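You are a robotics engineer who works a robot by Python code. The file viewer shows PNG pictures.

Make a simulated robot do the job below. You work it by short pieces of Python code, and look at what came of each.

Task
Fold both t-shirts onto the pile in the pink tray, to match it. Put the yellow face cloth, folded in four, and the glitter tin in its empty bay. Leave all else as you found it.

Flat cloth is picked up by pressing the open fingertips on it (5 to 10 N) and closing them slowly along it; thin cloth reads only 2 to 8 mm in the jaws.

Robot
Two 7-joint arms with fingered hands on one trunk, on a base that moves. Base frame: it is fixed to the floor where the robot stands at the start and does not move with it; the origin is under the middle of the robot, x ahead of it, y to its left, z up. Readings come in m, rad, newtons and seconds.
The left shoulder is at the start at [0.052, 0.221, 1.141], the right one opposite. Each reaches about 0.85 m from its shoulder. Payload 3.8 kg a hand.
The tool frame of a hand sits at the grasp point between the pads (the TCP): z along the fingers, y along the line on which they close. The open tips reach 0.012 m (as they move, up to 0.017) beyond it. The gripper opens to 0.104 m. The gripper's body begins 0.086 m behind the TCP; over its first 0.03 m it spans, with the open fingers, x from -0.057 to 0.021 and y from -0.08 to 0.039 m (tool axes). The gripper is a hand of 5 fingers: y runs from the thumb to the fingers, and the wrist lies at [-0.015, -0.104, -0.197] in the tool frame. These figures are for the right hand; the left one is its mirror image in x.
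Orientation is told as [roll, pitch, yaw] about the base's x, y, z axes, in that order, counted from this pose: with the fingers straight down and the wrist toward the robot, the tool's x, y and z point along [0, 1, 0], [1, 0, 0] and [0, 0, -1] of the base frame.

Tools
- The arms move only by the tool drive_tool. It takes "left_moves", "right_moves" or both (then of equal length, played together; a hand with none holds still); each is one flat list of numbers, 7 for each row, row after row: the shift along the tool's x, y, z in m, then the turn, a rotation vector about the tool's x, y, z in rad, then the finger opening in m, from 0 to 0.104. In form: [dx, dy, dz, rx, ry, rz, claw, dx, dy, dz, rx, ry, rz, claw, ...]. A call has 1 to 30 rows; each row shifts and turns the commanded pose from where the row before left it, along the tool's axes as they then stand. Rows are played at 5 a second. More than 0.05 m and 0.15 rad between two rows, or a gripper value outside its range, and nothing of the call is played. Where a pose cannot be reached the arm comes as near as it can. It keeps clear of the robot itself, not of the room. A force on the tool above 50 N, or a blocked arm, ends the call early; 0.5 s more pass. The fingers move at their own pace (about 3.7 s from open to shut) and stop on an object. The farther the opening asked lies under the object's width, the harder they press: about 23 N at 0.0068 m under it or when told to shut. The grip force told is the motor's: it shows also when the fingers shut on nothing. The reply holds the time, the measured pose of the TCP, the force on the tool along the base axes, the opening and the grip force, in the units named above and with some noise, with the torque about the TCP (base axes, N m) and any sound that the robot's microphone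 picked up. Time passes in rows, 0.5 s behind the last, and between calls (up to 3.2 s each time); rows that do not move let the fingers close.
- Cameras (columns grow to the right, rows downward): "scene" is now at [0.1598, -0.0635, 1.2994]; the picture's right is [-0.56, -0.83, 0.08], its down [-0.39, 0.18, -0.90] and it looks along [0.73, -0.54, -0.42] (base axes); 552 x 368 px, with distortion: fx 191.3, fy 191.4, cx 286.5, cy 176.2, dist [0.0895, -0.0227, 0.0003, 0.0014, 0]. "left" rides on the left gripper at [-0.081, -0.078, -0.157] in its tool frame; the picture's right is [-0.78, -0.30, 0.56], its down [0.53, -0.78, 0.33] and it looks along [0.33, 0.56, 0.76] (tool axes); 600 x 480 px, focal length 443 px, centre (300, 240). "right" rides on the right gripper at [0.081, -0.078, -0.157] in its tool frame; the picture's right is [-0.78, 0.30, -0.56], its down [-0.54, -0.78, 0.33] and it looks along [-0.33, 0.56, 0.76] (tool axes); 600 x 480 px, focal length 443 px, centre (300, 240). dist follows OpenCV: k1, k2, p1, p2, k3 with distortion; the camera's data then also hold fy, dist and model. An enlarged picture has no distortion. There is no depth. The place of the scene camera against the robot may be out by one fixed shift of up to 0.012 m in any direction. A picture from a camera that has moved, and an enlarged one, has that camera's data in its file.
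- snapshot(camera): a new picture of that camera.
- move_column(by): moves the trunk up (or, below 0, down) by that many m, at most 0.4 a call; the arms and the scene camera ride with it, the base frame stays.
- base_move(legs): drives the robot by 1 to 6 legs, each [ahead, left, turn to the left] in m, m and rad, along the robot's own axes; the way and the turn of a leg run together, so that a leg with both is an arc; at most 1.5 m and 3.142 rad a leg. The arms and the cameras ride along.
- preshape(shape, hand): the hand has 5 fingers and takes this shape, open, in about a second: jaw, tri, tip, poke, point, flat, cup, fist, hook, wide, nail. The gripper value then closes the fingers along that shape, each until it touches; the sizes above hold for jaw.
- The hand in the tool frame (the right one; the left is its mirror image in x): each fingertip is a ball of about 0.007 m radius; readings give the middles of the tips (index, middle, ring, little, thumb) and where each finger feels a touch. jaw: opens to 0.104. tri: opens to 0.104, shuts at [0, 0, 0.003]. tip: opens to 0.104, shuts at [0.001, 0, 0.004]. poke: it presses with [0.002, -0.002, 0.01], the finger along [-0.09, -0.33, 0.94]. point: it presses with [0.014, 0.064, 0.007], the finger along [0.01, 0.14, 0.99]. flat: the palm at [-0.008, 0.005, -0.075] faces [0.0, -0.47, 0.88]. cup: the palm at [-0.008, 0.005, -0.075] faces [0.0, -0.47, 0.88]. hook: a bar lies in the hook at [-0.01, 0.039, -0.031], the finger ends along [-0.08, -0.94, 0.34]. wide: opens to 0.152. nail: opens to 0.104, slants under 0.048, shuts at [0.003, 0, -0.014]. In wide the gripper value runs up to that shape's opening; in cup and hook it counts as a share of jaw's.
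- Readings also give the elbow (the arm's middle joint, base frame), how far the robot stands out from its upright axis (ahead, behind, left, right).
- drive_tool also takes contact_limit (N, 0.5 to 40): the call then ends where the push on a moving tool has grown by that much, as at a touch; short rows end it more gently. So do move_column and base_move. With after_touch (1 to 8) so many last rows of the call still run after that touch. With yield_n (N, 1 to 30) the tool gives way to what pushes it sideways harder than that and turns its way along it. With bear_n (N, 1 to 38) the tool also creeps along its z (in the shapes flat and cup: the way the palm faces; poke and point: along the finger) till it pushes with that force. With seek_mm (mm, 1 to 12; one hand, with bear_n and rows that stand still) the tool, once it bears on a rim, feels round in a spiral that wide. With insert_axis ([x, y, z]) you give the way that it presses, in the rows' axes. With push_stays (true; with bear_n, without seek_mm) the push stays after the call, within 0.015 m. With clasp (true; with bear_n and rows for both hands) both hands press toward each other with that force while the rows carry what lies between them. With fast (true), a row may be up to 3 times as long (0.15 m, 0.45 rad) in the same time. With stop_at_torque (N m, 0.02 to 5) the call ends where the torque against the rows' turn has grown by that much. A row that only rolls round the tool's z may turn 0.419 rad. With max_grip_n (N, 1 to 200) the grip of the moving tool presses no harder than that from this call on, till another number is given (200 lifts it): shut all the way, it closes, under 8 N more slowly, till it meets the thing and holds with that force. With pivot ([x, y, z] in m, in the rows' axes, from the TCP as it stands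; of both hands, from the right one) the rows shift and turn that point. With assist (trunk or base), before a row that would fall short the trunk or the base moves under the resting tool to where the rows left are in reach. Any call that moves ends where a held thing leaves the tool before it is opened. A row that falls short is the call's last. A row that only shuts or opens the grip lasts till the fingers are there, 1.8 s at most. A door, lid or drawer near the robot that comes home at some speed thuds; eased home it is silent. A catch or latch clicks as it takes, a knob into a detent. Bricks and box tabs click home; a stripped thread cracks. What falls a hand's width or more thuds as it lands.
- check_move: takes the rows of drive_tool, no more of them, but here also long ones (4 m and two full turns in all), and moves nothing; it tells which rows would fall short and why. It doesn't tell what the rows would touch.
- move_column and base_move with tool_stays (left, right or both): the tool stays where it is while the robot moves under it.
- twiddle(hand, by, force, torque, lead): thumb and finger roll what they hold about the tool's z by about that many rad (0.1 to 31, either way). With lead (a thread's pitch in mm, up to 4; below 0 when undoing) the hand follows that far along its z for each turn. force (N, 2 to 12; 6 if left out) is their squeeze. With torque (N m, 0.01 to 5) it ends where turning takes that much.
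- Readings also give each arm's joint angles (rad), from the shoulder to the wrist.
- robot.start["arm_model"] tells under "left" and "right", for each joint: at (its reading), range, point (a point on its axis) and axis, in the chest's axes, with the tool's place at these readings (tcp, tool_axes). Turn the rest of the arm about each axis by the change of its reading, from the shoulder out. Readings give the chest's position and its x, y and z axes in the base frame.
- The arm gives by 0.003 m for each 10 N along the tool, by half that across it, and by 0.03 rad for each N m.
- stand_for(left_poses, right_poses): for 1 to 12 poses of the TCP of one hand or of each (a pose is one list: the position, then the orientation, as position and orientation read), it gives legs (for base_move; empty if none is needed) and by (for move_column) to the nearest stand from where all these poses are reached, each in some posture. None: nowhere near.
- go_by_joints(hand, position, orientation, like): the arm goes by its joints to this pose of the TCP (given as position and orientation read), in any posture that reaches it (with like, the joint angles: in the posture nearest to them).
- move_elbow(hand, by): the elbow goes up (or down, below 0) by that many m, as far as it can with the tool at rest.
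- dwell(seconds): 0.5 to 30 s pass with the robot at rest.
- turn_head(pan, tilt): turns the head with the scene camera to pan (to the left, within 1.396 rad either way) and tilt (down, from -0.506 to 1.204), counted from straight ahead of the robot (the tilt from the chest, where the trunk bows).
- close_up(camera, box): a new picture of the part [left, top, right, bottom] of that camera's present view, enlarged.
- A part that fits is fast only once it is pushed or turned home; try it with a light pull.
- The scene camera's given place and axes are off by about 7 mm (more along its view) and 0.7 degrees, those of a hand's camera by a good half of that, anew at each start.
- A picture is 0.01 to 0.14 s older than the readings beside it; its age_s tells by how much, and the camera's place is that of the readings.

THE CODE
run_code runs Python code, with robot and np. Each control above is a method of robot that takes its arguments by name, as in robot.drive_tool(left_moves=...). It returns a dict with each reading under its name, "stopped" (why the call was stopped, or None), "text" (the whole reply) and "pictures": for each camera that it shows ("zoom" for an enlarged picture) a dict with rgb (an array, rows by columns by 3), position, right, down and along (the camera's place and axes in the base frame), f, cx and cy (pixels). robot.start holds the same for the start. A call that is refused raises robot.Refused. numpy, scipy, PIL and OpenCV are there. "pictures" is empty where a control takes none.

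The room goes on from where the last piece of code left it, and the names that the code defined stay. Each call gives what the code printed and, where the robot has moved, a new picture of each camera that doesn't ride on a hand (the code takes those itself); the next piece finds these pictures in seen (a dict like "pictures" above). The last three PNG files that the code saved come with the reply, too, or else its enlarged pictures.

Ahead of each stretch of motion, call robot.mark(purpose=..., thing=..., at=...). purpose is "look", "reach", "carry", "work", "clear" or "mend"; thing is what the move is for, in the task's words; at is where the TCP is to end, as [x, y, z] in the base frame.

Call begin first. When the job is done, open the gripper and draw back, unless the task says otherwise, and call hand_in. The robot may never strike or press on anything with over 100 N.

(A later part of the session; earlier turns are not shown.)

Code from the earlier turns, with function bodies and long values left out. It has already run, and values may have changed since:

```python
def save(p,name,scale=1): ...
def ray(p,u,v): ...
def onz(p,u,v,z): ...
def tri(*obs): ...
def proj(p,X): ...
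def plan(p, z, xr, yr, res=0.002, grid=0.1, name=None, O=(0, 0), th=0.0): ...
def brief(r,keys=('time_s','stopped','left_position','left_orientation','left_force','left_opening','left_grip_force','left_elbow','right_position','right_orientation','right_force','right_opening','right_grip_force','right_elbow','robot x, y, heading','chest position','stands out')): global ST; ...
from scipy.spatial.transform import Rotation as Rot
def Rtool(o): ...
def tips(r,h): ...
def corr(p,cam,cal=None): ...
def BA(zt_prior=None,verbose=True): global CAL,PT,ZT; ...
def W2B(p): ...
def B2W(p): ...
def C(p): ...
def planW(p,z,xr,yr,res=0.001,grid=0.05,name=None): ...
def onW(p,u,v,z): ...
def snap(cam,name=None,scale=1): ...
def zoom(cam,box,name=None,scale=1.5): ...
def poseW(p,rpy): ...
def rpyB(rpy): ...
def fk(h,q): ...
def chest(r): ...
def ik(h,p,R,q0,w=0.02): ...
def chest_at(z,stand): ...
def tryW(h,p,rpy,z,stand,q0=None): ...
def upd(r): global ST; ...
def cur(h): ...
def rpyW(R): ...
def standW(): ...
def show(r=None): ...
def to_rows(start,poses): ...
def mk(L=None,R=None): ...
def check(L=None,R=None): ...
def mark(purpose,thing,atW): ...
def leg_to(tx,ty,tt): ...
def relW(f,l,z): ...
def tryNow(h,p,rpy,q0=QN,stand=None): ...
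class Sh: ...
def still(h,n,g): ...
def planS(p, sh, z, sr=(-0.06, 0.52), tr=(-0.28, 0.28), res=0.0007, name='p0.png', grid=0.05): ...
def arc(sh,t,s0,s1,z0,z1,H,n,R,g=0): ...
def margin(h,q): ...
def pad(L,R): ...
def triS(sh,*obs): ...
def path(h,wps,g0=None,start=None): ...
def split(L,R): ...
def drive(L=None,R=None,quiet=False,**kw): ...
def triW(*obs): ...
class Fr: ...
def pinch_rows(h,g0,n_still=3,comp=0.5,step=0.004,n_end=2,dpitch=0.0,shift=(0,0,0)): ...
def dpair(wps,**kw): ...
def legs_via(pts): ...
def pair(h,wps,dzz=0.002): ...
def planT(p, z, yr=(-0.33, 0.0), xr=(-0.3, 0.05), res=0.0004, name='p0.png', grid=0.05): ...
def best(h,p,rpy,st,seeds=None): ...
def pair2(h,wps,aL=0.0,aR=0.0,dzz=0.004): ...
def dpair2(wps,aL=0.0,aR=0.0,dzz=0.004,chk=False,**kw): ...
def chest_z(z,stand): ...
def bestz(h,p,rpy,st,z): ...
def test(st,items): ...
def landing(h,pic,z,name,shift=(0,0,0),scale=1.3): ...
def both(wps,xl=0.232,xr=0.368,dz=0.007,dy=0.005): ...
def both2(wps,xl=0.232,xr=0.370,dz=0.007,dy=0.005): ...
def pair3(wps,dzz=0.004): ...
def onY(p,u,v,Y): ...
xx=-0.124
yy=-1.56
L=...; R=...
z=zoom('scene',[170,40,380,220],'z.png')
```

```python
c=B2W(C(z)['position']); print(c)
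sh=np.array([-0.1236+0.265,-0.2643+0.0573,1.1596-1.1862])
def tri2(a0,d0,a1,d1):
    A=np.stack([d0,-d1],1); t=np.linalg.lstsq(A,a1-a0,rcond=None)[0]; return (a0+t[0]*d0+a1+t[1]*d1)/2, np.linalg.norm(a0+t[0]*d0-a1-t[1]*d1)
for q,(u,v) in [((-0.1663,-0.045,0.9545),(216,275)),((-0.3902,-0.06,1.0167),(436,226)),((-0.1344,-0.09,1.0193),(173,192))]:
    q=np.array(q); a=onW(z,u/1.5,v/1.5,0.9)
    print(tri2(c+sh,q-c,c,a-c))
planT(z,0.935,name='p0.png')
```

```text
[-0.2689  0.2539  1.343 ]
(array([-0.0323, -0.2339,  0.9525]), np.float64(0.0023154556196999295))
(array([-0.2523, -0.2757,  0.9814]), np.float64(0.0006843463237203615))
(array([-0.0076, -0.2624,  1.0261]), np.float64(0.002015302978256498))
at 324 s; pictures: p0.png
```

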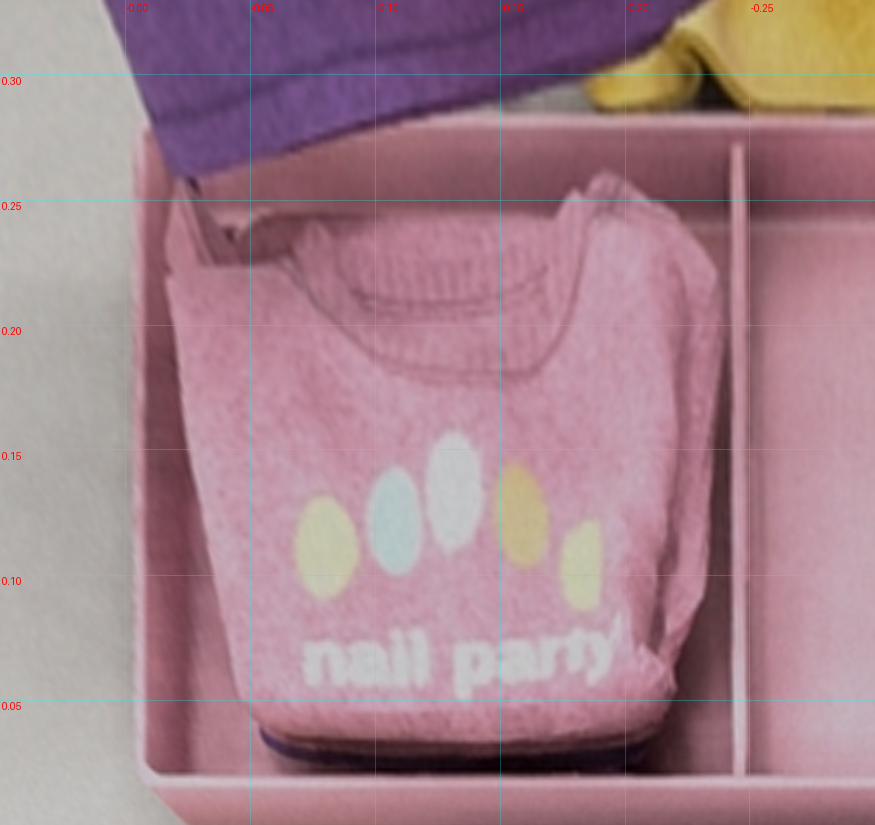

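```python
xx=-0.122
A=0.47
L,R=pair3([(2,(xx,-0.292),1.153,yy,0.072,A,A,-0.35,0),(3,(xx,-0.25),1.133,yy,0.072,A,A,-0.35,0),(3,(xx,-0.205),1.092,yy,0.072,A,A,-0.37,0),(3,(xx,-0.158),1.04,yy,0.072,A,A,-0.4,0)],dzz=0.001)
print(robot.check_move(**mk(L,R))['text'].split('\n')[0])
drive(L=L,R=R)
z=zoom('scene',[170,60,350,220],'z.png')
pl=snap('left','l.png',1.2); pr=snap('right','r.png',1.2)
```

```text
every row is in reach
t 328.3 stopped None stand [-0.2695  0.3739 -1.563 ] chest z 1.2496
  left [-0.0499 -0.1565  1.0395] rpy [ 0.001 -0.398 -2.037] F [-1.5 -0.1  0.4] open 0.0052 grip 16.2 elb [0.23 0.26 1.22]
  right [-0.1937 -0.1589  1.0408] rpy [ 0.002 -0.401 -1.095] F [ 1.  -0.7  0. ] open 0.0067 grip 16.0 elb [-0.59  0.1   1.13]
  | left joints allow a turn about the tool's z of: [0.0, -2.618] | right joints allow a turn about the tool's z of: [1.571, -3.491]
at 329 s; pictures: scene, z.png, l.png, r.png
```

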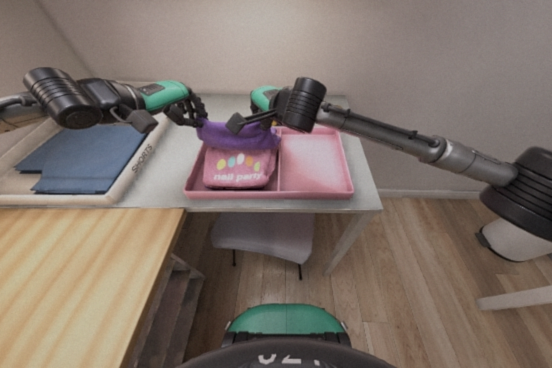

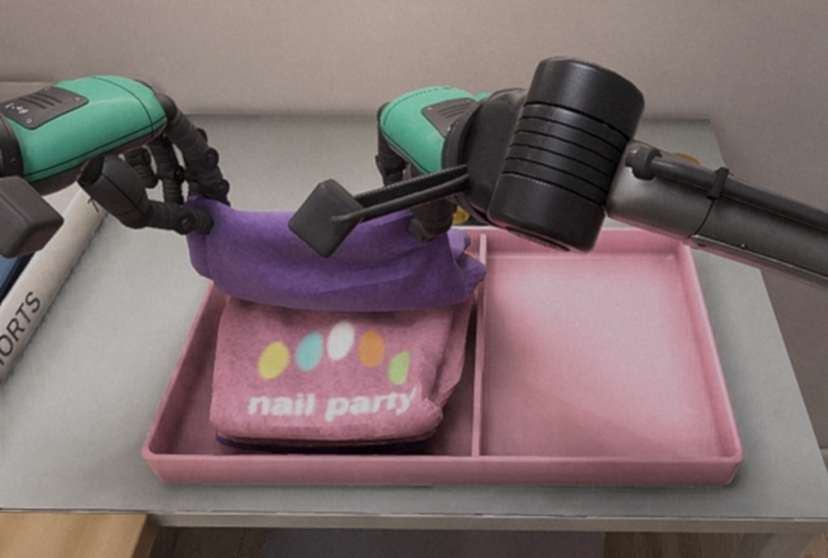

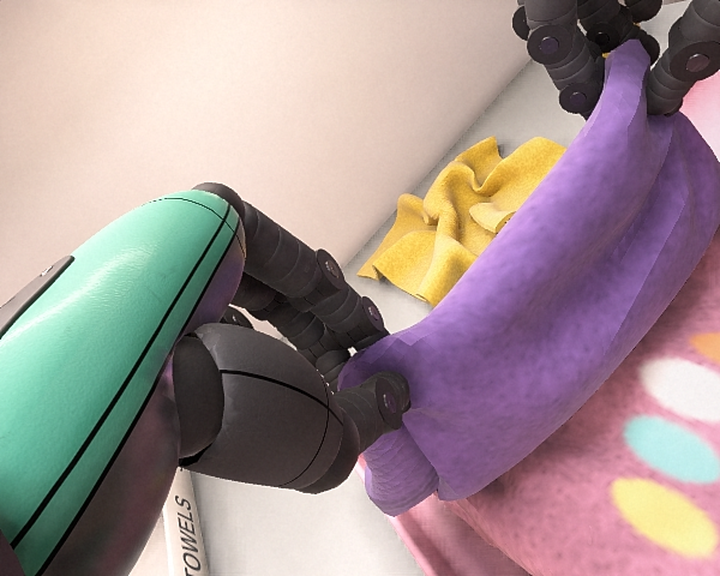

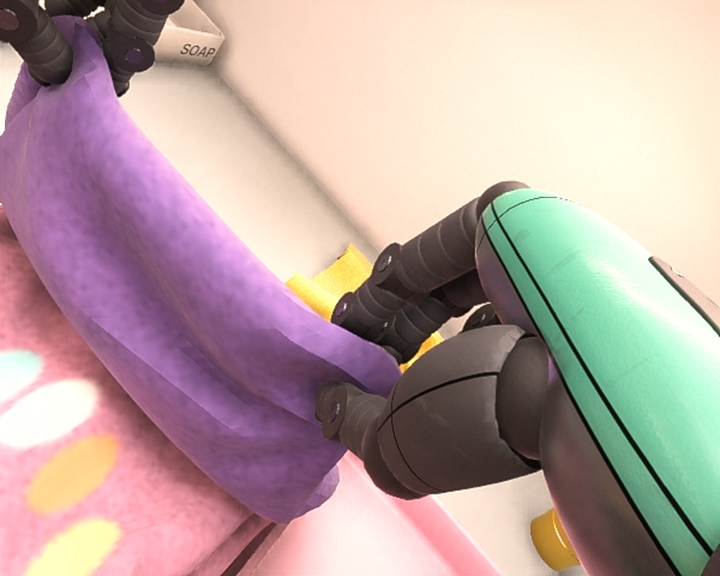

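```python
L,R=pair3([(3,(xx,-0.115),0.995,yy,0.072,A,A,-0.42,0),(3,(xx,-0.086),0.967,yy,0.073,A,A,-0.45,0),(1,(xx,-0.082),0.963,yy,0.073,A,A,-0.45,0)],dzz=0.002)
t=robot.check_move(**mk(L,R))['text'].split('\n')[0]; print(t)
if t.startswith('every'):
    drive(L=L,R=R)
    z=zoom('scene',[170,60,350,220],'z.png')
    pl=snap('left','l.png',1.2); pr=snap('right','r.png',1.2)
```

```text
every row is in reach
t 334.4 stopped None stand [-0.2695  0.3739 -1.563 ] chest z 1.2484
  left [-0.0498 -0.0814  0.9611] rpy [-0.007 -0.45  -2.021] F [-1.7 -0.1  0.5] open 0.0052 grip 16.0 elb [0.24 0.31 1.22]
  right [-0.1958 -0.0833  0.965 ] rpy [ 0.    -0.452 -1.089] F [ 1.3 -1.2  0.2] open 0.0067 grip 16.2 elb [-0.61  0.14  1.08]
  | left joints allow a turn about the tool's z of: [0.0, -2.443] | right joints allow a turn about the tool's z of: [1.571, -1.047]
at 335 s; pictures: scene, z.png, l.png, r.png
```

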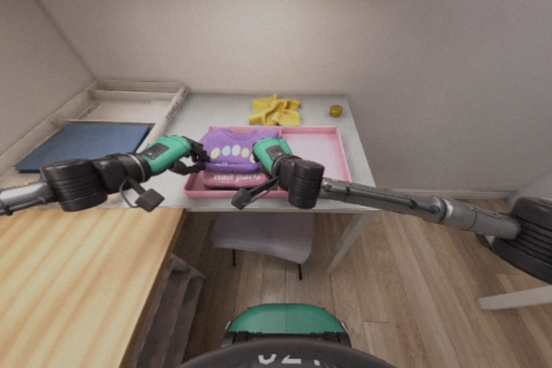

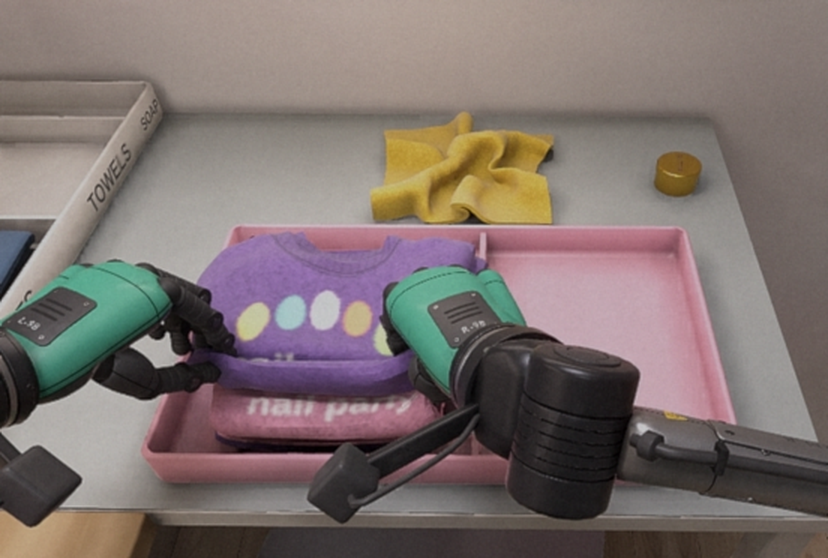

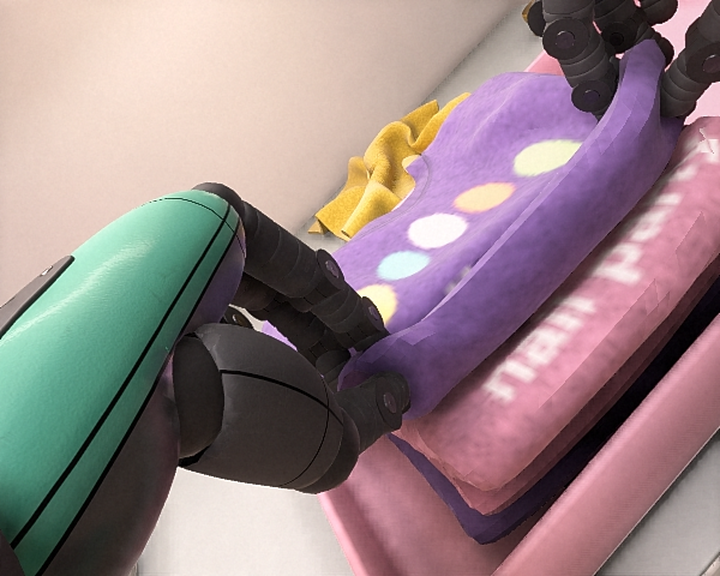

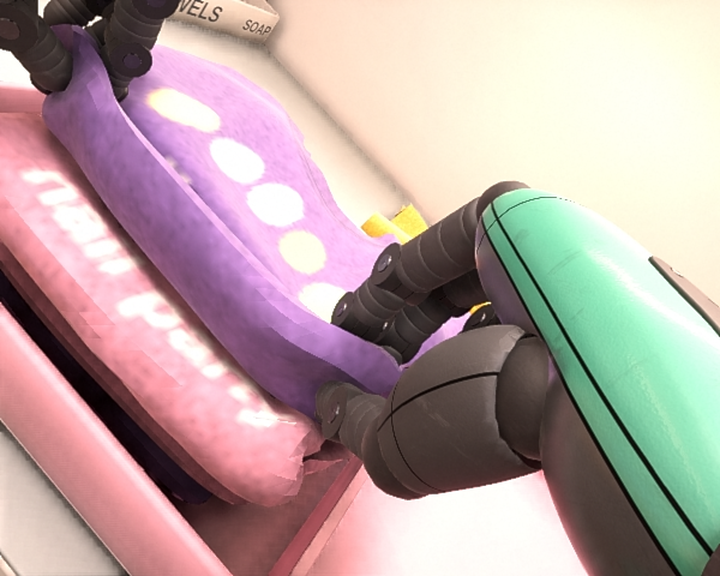

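```python
planT(z,0.96,name='p0.png')
planT(z,0.93,name='p1.png')
```

```text
at 335 s; pictures: p0.png, p1.png
```

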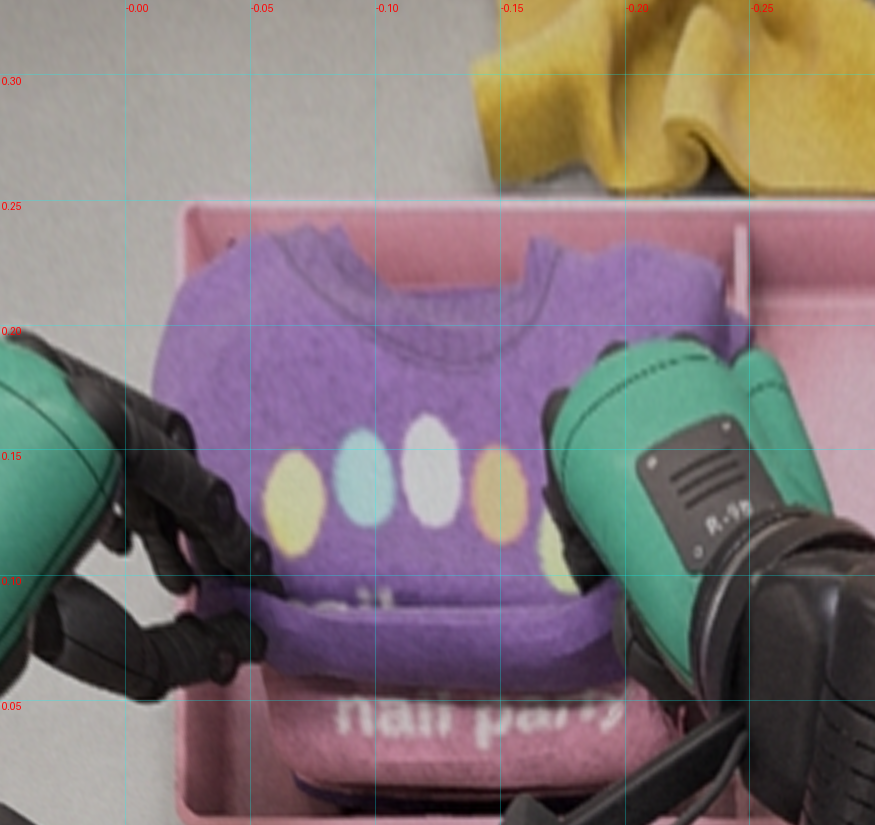

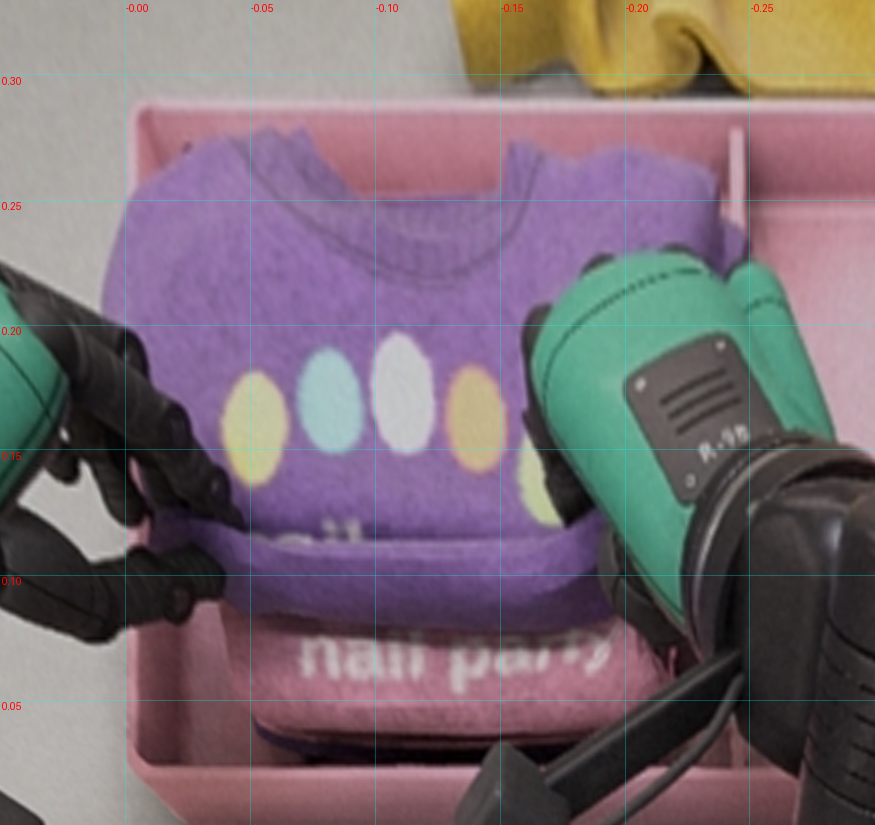

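```python
mark('clear','purple t-shirt',(0.02,-0.08,1.05))
L,R=pair3([(1,(xx,-0.082),0.963,yy,0.073,A,A,-0.42,0.012),(4,(xx,-0.072),0.968,yy,0.079,A,A,-0.25,0.032),(2,(xx,-0.058),0.988,yy,0.087,A,A,-0.22,0.04),(4,(xx,-0.06),1.05,yy,0.15,0.4,0.4,-0.2,0.05)],dzz=0.002)
t=robot.check_move(**mk(L,R))['text'].split('\n')[0]; print(t)
if t.startswith('every'):
    drive(L=L,R=R)
    z=zoom('scene',[185,105,305,205],'z.png')
    pl=snap('left','l.png',1.3); pr=snap('right','r.png',1.3)
```

```text
every row is in reach
t 338.2 stopped None stand [-0.2695  0.3739 -1.563 ] chest z 1.2488
  left [ 0.0294 -0.0585  1.0478] rpy [ 0.005 -0.204 -1.965] F [-0.4 -0.1  0.5] open 0.0485 grip 0.0 elb [0.25 0.36 1.26]
  right [-0.2722 -0.0617  1.0521] rpy [ 0.    -0.201 -1.159] F [ 0.1 -0.4  0. ] open 0.0492 grip 0.0 elb [-0.65  0.13  1.14]
  | left joints allow a turn about the tool's z of: [3.316, -2.443] | right joints allow a turn about the tool's z of: [1.92, -3.84]
at 338 s; pictures: scene, z.png, l.png, r.png
```

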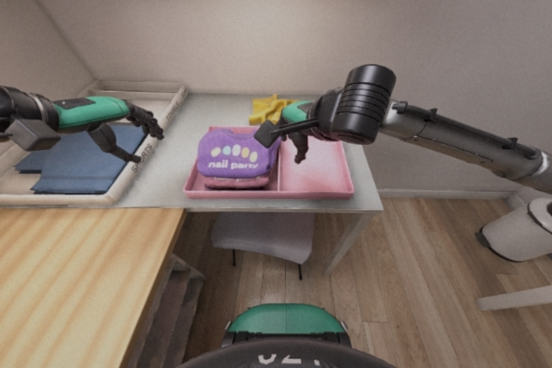

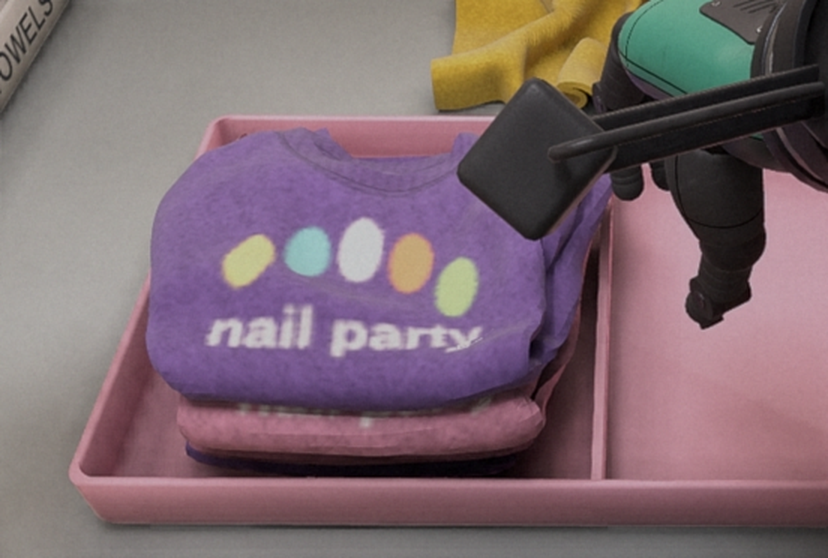

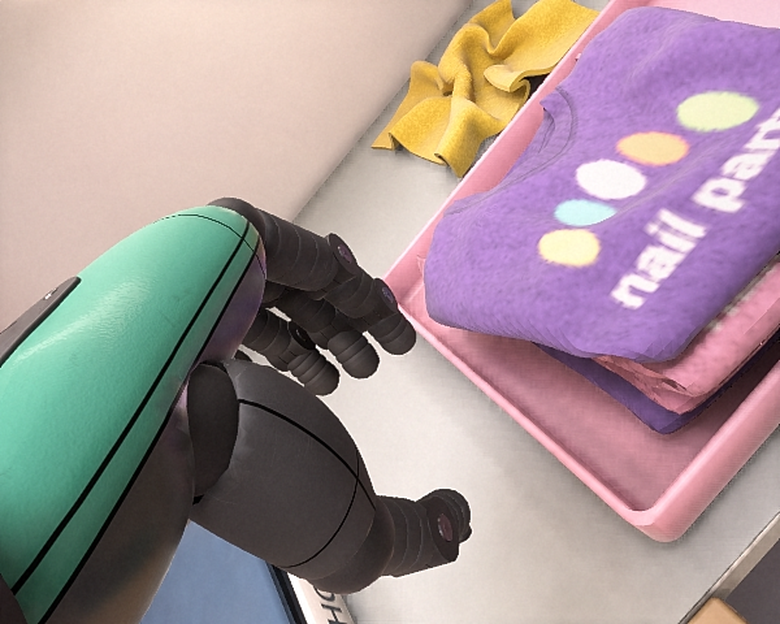

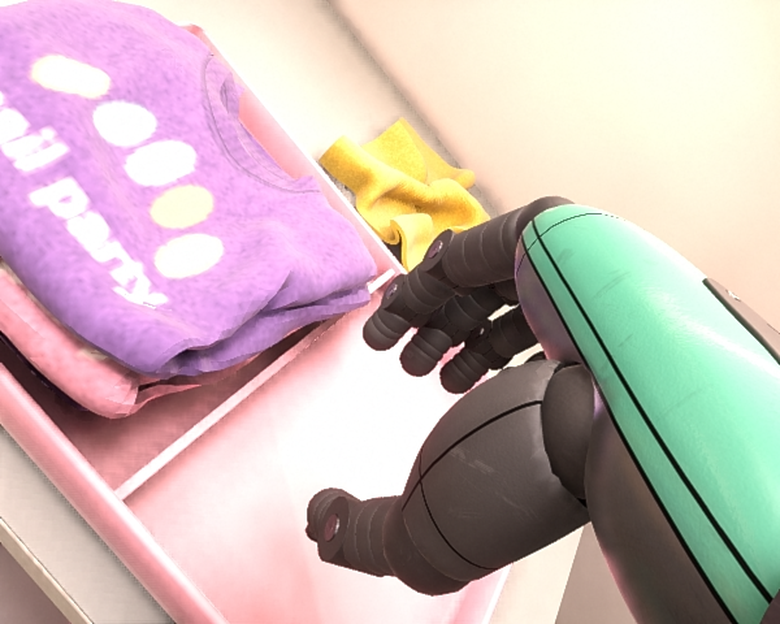

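```python
S=lambda u,v:(z,u/1.5,v/1.5); Lc=lambda u,v:(pl,u/1.3,v/1.3); Rc=lambda u,v:(pr,u/1.3,v/1.3)
print('yellow oval',triW(S(248,260),Lc(569,245),Rc(70,76)))
print('white oval',triW(S(361,250),Lc(611,179),Rc(161,163)))
print('green oval',triW(S(457,287),Lc(717,110),Rc(189,256)))
print('collar R tip',triW(S(462,134),Lc(543,101),Rc(313,178)))
print('shoulder R',triW(Lc(636,8),Rc(376,268)))
print('hem R',triW(S(609,176),Rc(371,297)))
print('pile FL',triW(S(188,455),Lc(667,432)))
print('pink FR',triW(S(545,425),Rc(130,410)))
planT(z,0.965,name='p0.png',xr=(-0.3,0.05),yr=(-0.3,0.0))
planT(pl,0.96,name='p1.png',xr=(-0.3,0.05),yr=(-0.3,0.0))
planT(pr,0.955,name='p2.png',xr=(-0.3,0.05),yr=(-0.3,0.0))
```

```text
yellow oval (array([-0.071 , -0.1208,  0.9731]), array([0.0036, 0.0011, 0.0029]))
white oval (array([-0.1186, -0.1446,  0.9565]), array([0.0037, 0.0013, 0.0032]))
green oval (array([-0.1707, -0.12  ,  0.9557]), array([0.0034, 0.0005, 0.0031]))
collar R tip (array([-0.1585, -0.2444,  0.9516]), array([0.004 , 0.0023, 0.0043]))
shoulder R (array([-0.2295, -0.222 ,  0.9604]), array([0.0031, 0.0031]))
hem R (array([-0.2407, -0.3507,  0.8342]), array([0.0023, 0.0023]))
pile FL (array([-0.0321, -0.0648,  0.8874]), array([0.0002, 0.0002]))
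pink FR (array([-0.2142, -0.0661,  0.9138]), array([0.004, 0.004]))
at 338 s; pictures: p0.png, p1.png, p2.png
```

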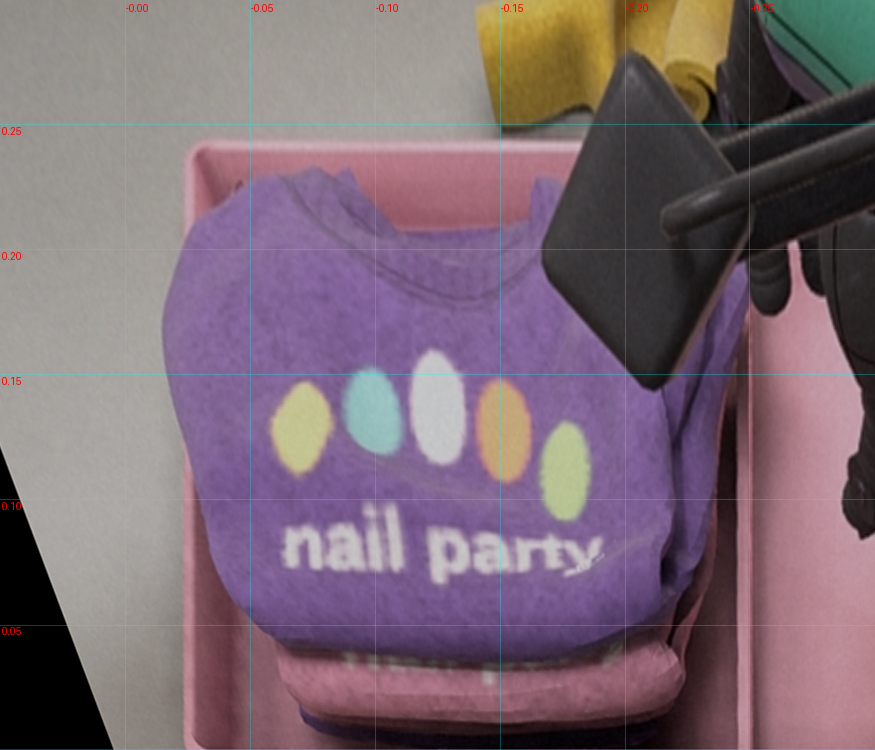

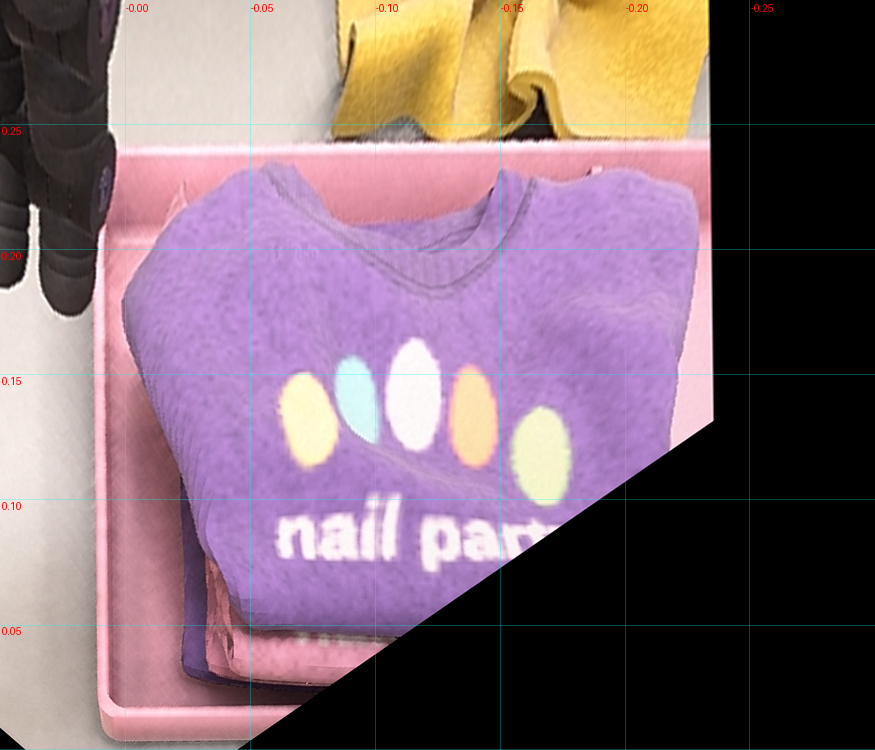

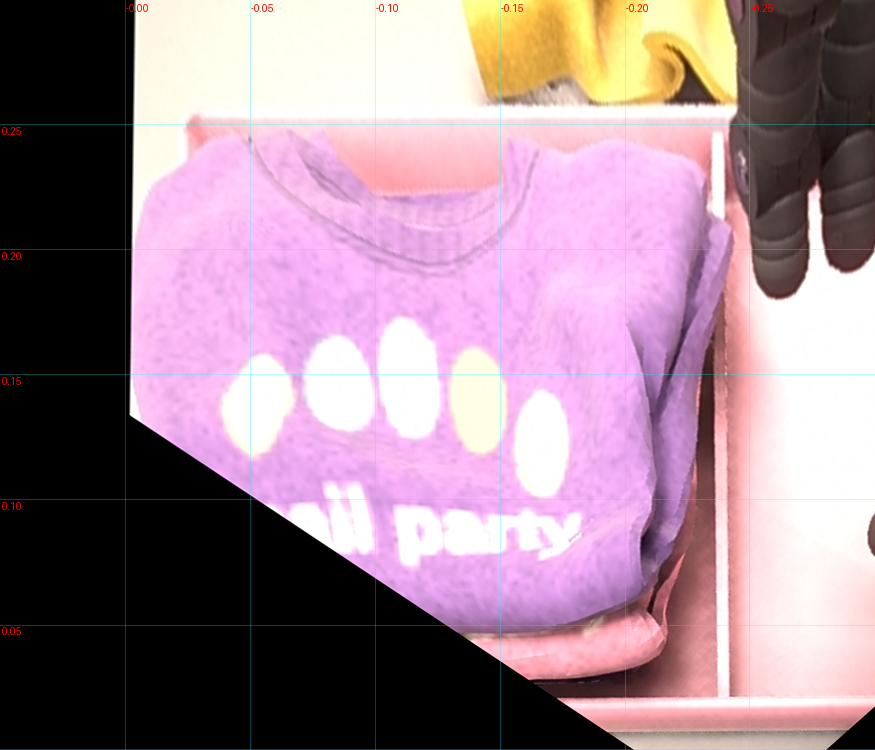

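```python
mark('work','t-shirts on the pile',(-0.04,-0.12,0.98))
upd(robot.preshape(shape='flat',hand='left')); upd(robot.preshape(shape='flat',hand='right')); show()
print(ST['left_fingertips'],ST['right_fingertips'])
z=zoom('scene',[60,60,400,220],'z.png')
```

```text
t 340.0 stopped None stand [-0.2695  0.3739 -1.563 ] chest z 1.2489
  left [ 0.0291 -0.0583  1.0476] rpy [ 0.005 -0.204 -1.965] F [-0.2 -0.2  0.5] open 0.0958 grip 0.0 elb [0.25 0.36 1.26]
  right [-0.272  -0.0615  1.052 ] rpy [ 0.    -0.201 -1.159] F [ 0.3 -0.4  0. ] open 0.0958 grip 0.1 elb [-0.65  0.13  1.14]
[[-0.011, 0.0964, -0.0244], [0.0107, 0.1053, -0.0189], [0.0327, 0.097, -0.0241], [0.0551, 0.076, -0.0355], [-0.0399, 0.0573, -0.0466]] [[0.0102, 0.093, -0.0207], [-0.0118, 0.1005, -0.0141], [-0.0321, 0.0934, -0.021], [-0.0534, 0.0711, -0.0312], [0.0472, 0.0543, -0.0471]]
at 340 s; pictures: scene, z.png
```

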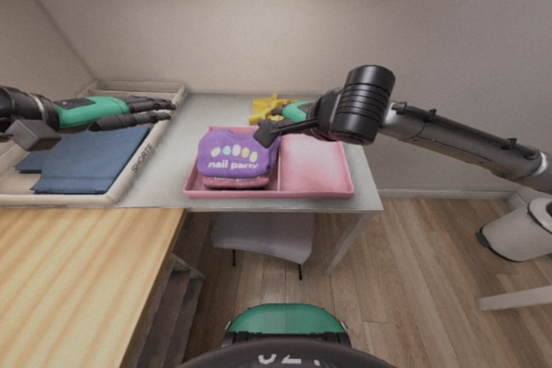

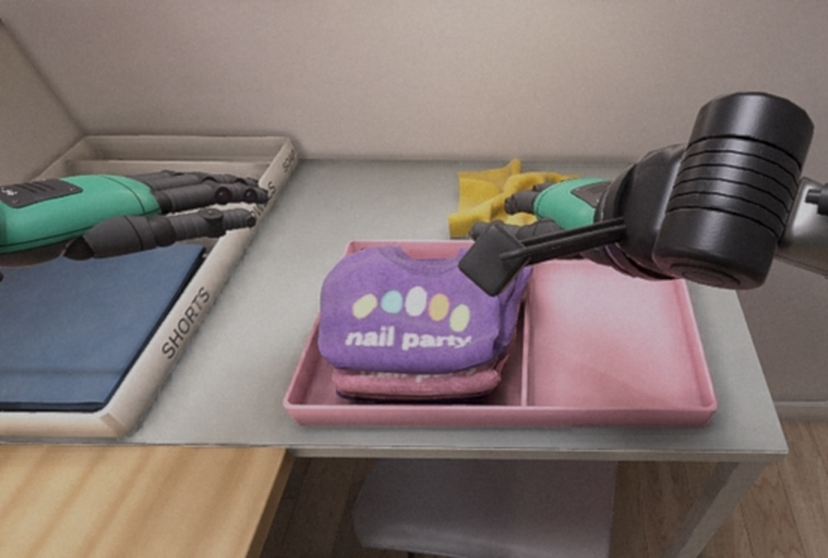

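```python
n_t=np.array([0,-0.47,0.88]); n_t/=np.linalg.norm(n_t); f_t=np.array([0,n_t[2],-n_t[1]])
def paddle(h,Pm,vee=0.15,slope=0.17,lean=0.0,hd=-np.pi/2):
    sg=1 if h=='left' else -1
    a=hd-sg*vee
    f=np.array([np.cos(a)*np.cos(slope),np.sin(a)*np.cos(slope),-np.sin(slope)])
    n=sg*np.array([np.sin(a),-np.cos(a),0.0])
    n=Rot.from_rotvec(f*(-sg)*lean).apply(n)
    x=np.cross(f,n)
    Rw=np.stack([x,f,n],1)@np.stack([np.array([1.0,0,0]),f_t,n_t],1).T
    pm_t=np.array([sg*0.011,0.1053,-0.0189])+0.007*n_t
    return np.array(Pm)-Rw@pm_t,Rw
for h,x in (('left',0.015),('right',-0.258),('left',-0.055),('right',-0.19)):
    p_,R_=paddle(h,(x,-0.255,0.962),lean=0.1)
    sg=1 if h=='left' else -1
    print(h,p_,'n',R_@n_t,'wrist',p_+R_@np.array([sg*0.015,-0.104,-0.197]),'little',p_+R_@np.array([sg*0.055,0.076,-0.0355]),'cam',p_+R_@np.array([-sg*0.081,-0.078,-0.157]))
def pad_path(wps,g=0.104):
    L=path('left',[(n,*paddle('left',(xl,y,zm),v,s,le),g) for n,xl,xr,y,zm,v,s,le in wps])
    R=path('right',[(n,*paddle('right',(xr,y,zm),v,s,le),g) for n,xl,xr,y,zm,v,s,le in wps])
    return L,R
L,R=pad_path([(10,0.035,-0.28,-0.25,1.01,0.1,0.17,0.1),(3,0.015,-0.258,-0.255,0.978,0.1,0.17,0.1),(8,-0.055,-0.19,-0.255,0.962,0.16,0.17,0.1)])
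check(L,R)
```

```text
left [-0.0303 -0.1673  0.9928] n [-0.9864  0.132   0.0984] wrist [ 0.1189 -0.0012  0.9971] little [ 0.0245 -0.2152  0.9238] cam [ 0.097  -0.0563  1.0864]
right [-0.2127 -0.1673  0.9928] n [0.9864 0.132  0.0984] wrist [-0.3619 -0.0012  0.9971] little [-0.2675 -0.2152  0.9238] cam [-0.34   -0.0563  1.0864]
left [-0.1003 -0.1673  0.9928] n [-0.9864  0.132   0.0984] wrist [ 0.0489 -0.0012  0.9971] little [-0.0455 -0.2152  0.9238] cam [ 0.027  -0.0563  1.0864]
right [-0.1447 -0.1673  0.9928] n [0.9864 0.132  0.0984] wrist [-0.2939 -0.0012  0.9971] little [-0.1995 -0.2152  0.9238] cam [-0.272  -0.0563  1.0864]
every row is in reach
left fingertips at the last pose, as now bent (base frame): [[0.945, 0.249, 0.985], [0.951, 0.244, 0.961], [0.938, 0.249, 0.941], [0.913, 0.261, 0.924], [0.913, 0.272, 1.02]]
right fingertips at the last pose, as now bent (base frame): [[0.892, 0.107, 0.986], [0.898, 0.11, 0.963], [0.886, 0.111, 0.943], [0.859, 0.121, 0.926], [0.85, 0.107, 1.027]]
at 340 s; pictures: scene
```

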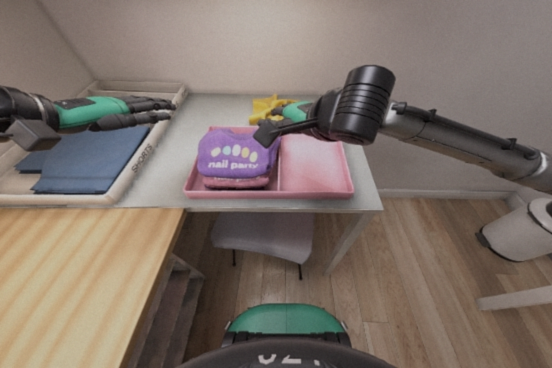

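```python
L,R=pad_path([(10,0.03,-0.275,-0.25,1.012,0.1,0.17,-0.1),(3,0.017,-0.26,-0.255,0.978,0.1,0.17,-0.1)])
t=robot.check_move(**mk(L,R))['text'].split('\n')[0]; print(t)
drive(L=L,R=R)
z=zoom('scene',[160,90,330,215],'z.png')
pl=snap('left','l.png',1.2); pr=snap('right','r.png',1.2)
print(ST['left_fingertips'],ST['right_fingertips'])
```

```text
every row is in reach
t 345.8 stopped None stand [-0.2695  0.3739 -1.563 ] chest z 1.2492
  left [-0.0349 -0.1673  0.9971] rpy [-1.398  0.105 -1.175] F [-0.2  0.9  0. ] open 0.0958 grip 0.0 elb [0.21 0.31 1.11]
  right [-0.2083 -0.1684  0.998 ] rpy [ 1.4   0.1  -1.96] F [-1.5 -0.5  0.3] open 0.0958 grip 0.0 elb [-0.56  0.25  0.98]
  | left joints allow a turn about the tool's z of: [2.094, -0.175] | right joints allow a turn about the tool's z of: [2.793, -5.76]
[[-0.0114, 0.0959, -0.025], [0.0107, 0.1053, -0.0189], [0.0327, 0.097, -0.0241], [0.0551, 0.076, -0.0355], [-0.0401, 0.0562, -0.0471]] [[0.0115, 0.0956, -0.0248], [-0.0103, 0.107, -0.0194], [-0.0317, 0.0951, -0.0198], [-0.055, 0.0755, -0.0363], [0.0416, 0.0555, -0.0461]]
at 346 s; pictures: scene, z.png, l.png, r.png
```

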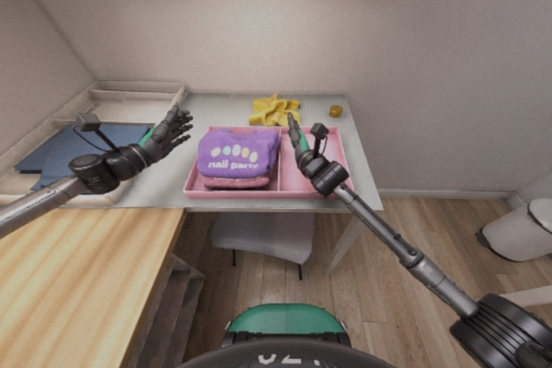

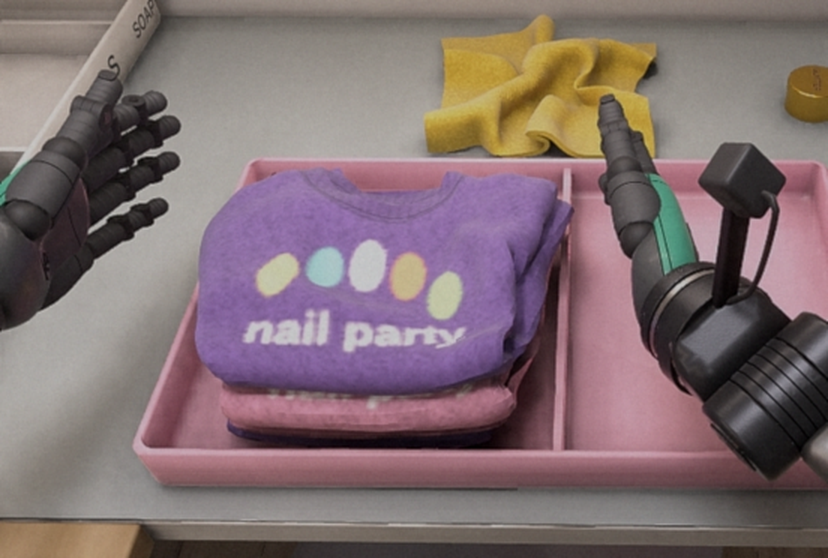

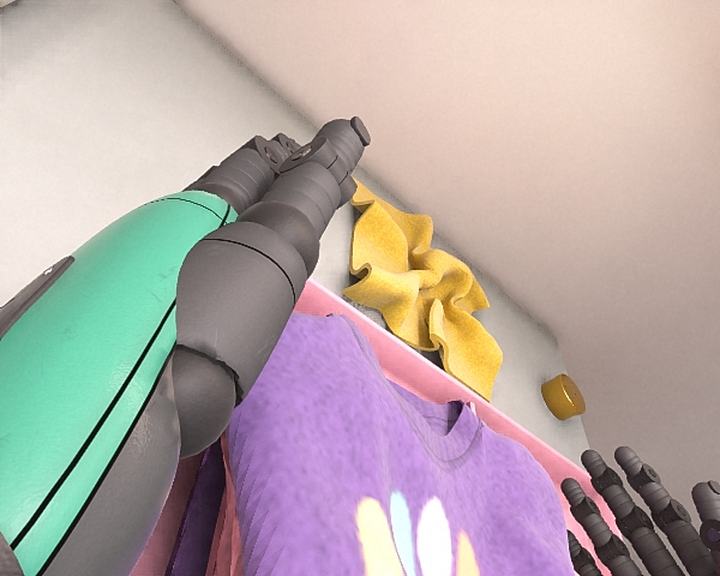

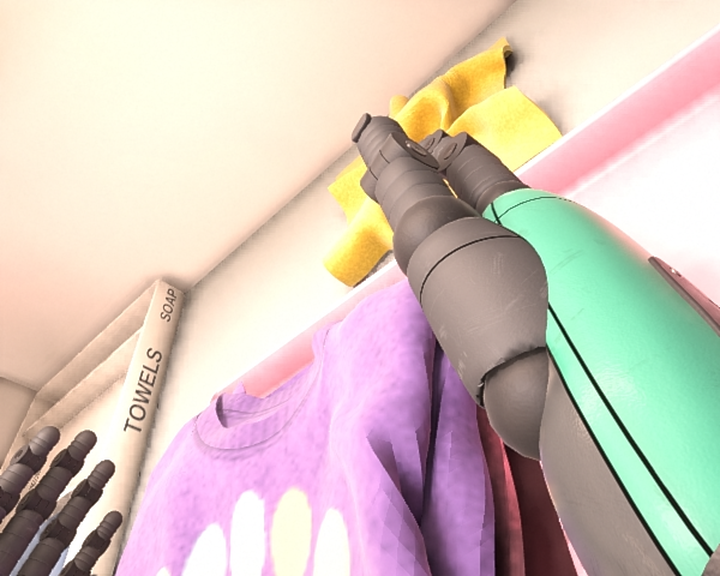

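```python
L,R=pad_path([(2,0.002,-0.248,-0.255,0.968,0.11,0.17,-0.1),(8,-0.056,-0.19,-0.255,0.96,0.16,0.17,-0.1)])
drive(L=L,R=R,contact_limit=6)
z=zoom('scene',[160,90,330,215],'z.png')
pl=snap('left','l.png',1.2); pr=snap('right','r.png',1.2)
```

```text
t 349.5 stopped None stand [-0.2695  0.3739 -1.563 ] chest z 1.2494
  left [-0.1021 -0.1644  0.9795] rpy [-1.401  0.105 -1.243] F [-0.2  0.6 -0.2] open 0.0958 grip 0.1 elb [0.19 0.28 1.09]
  right [-0.1453 -0.1646  0.9783] rpy [ 1.402  0.105 -1.901] F [-2.7 -0.9  0.1] open 0.0958 grip 0.1 elb [-0.52  0.24  0.98]
  | left joints allow a turn about the tool's z of: [2.094, 0.0] | right joints allow a turn about the tool's z of: [2.793, -5.585]
at 350 s; pictures: scene, z.png, l.png, r.png
```

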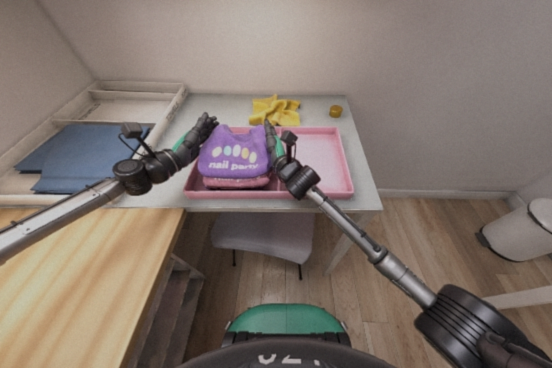

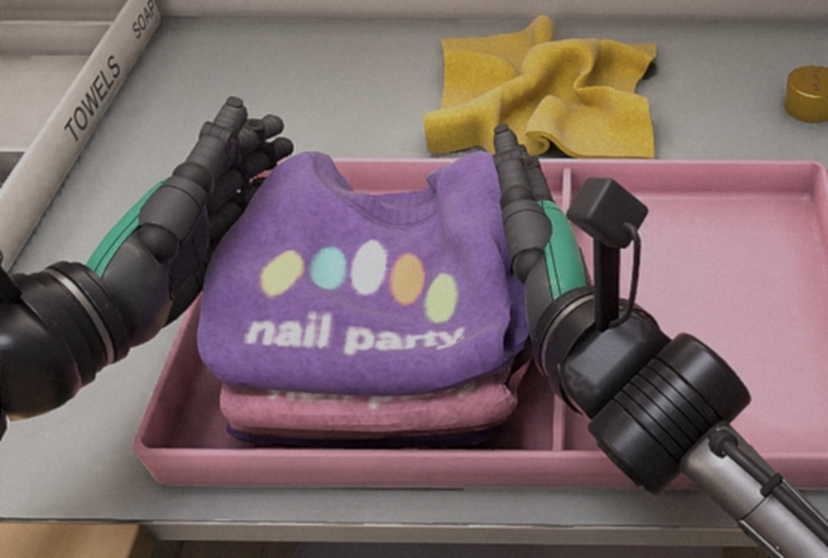

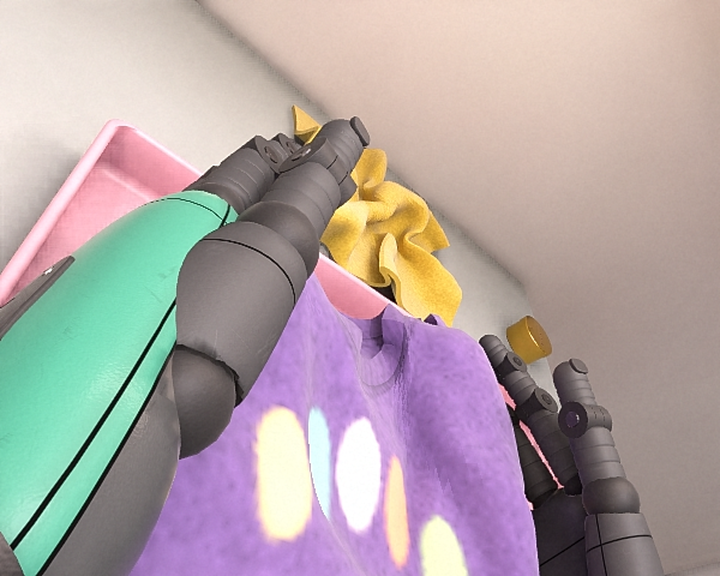

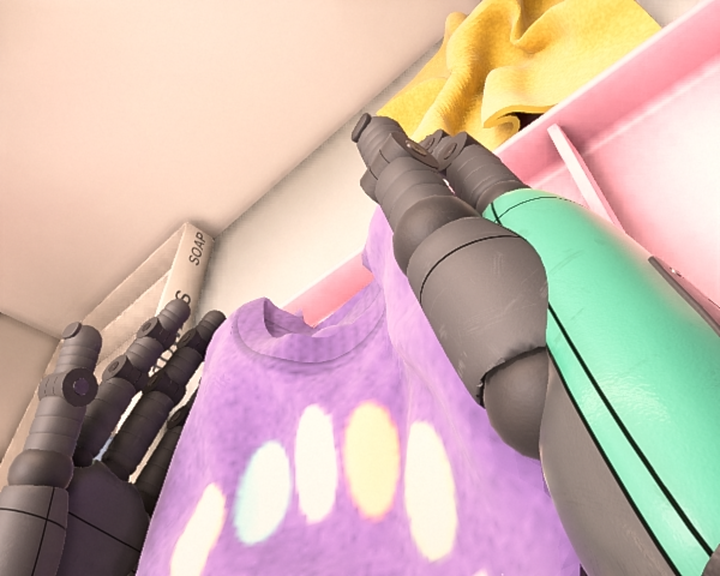

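```python
L,R=pad_path([(5,-0.06,-0.187,-0.25,0.958,0.02,0.15,-0.1),(1,-0.06,-0.187,-0.25,0.958,0.02,0.15,-0.1),(5,0.005,-0.25,-0.25,0.968,0.08,0.17,-0.1)])
t=robot.check_move(**mk(L,R))['text'].split('\n')[0]; print(t)
drive(L=L,R=R,contact_limit=6)
z=zoom('scene',[160,90,330,215],'z.png')
pl=snap('left','l.png',1.2); pr=snap('right','r.png',1.2)
planT(z,0.962,name='p0.png',xr=(-0.3,0.05),yr=(-0.3,0.0))
```

```text
every row is in reach
t 355.2 stopped None stand [-0.2695  0.3739 -1.563 ] chest z 1.2488
  left [-0.0479 -0.1636  0.9875] rpy [-1.403  0.102 -1.16 ] F [-0.3  0.6  0. ] open 0.0958 grip 0.0 elb [0.2  0.31 1.09]
  right [-0.1949 -0.1628  0.9882] rpy [ 1.4    0.1   -1.983] F [-1.7 -0.2  0. ] open 0.0958 grip 0.1 elb [-0.55  0.26  0.97]
  | left joints allow a turn about the tool's z of: [2.269, -0.175] | right joints allow a turn about the tool's z of: [2.618, -5.585]
at 355 s; pictures: scene, l.png, r.png, p0.png
```

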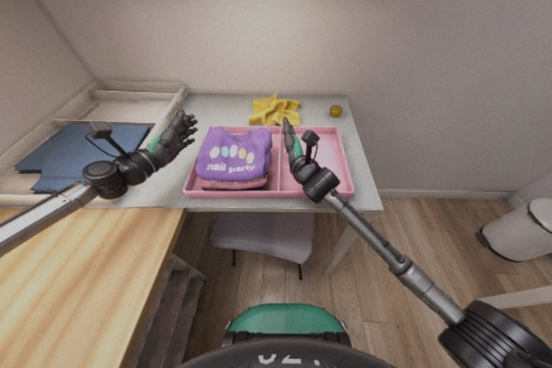

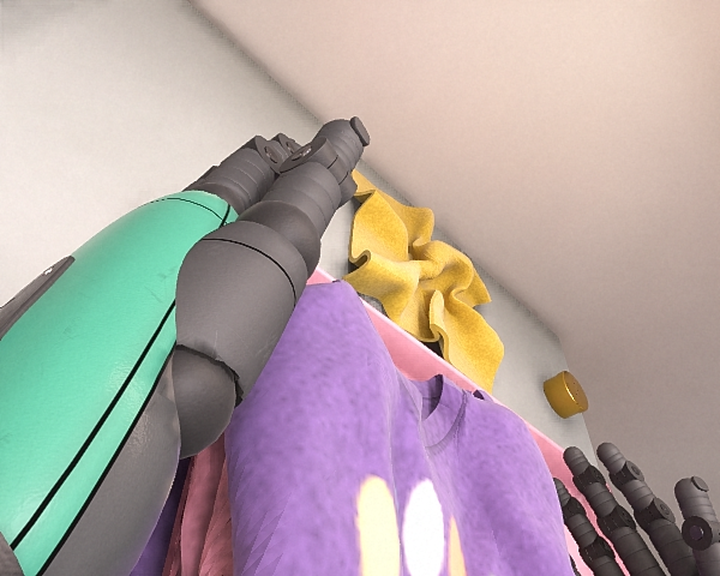

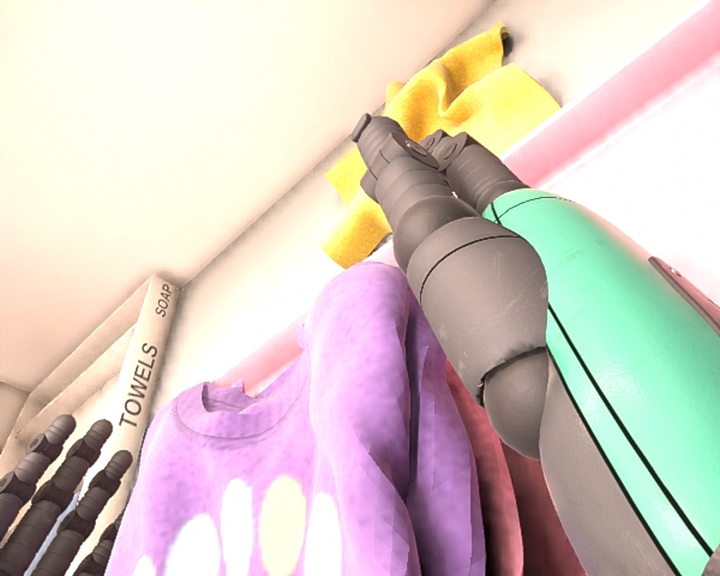

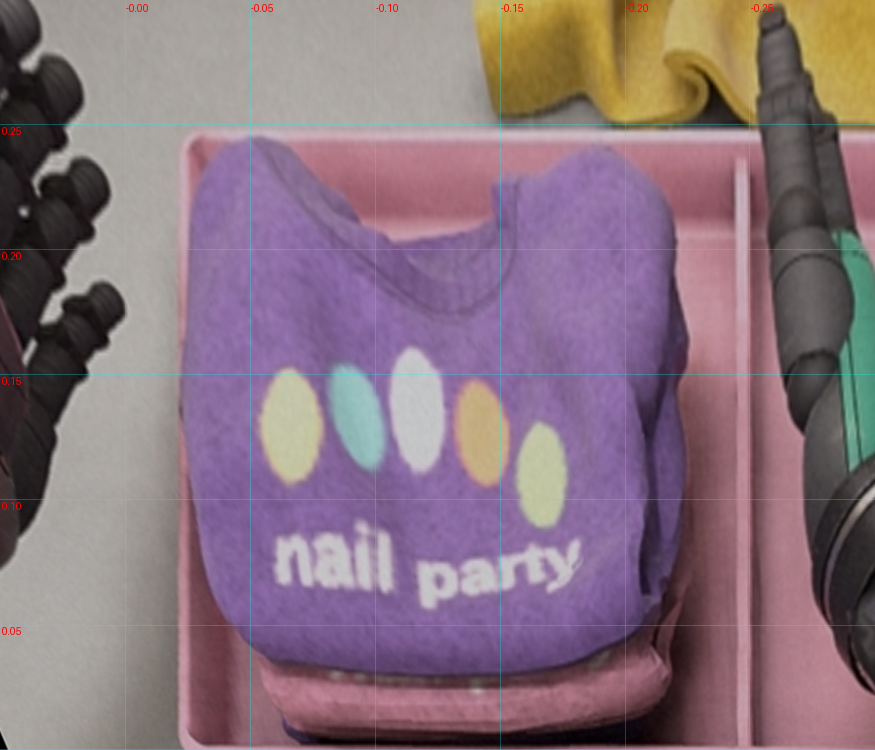

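```python
z=zoom('scene',[185,110,290,200],'z.png',2)
zl=zoom('left',[150,200,500,480],'l.png',1.3); zr=zoom('right',[80,200,430,480],'r.png',1.3)
```

```text
at 355 s; pictures: z.png, l.png, r.png
```

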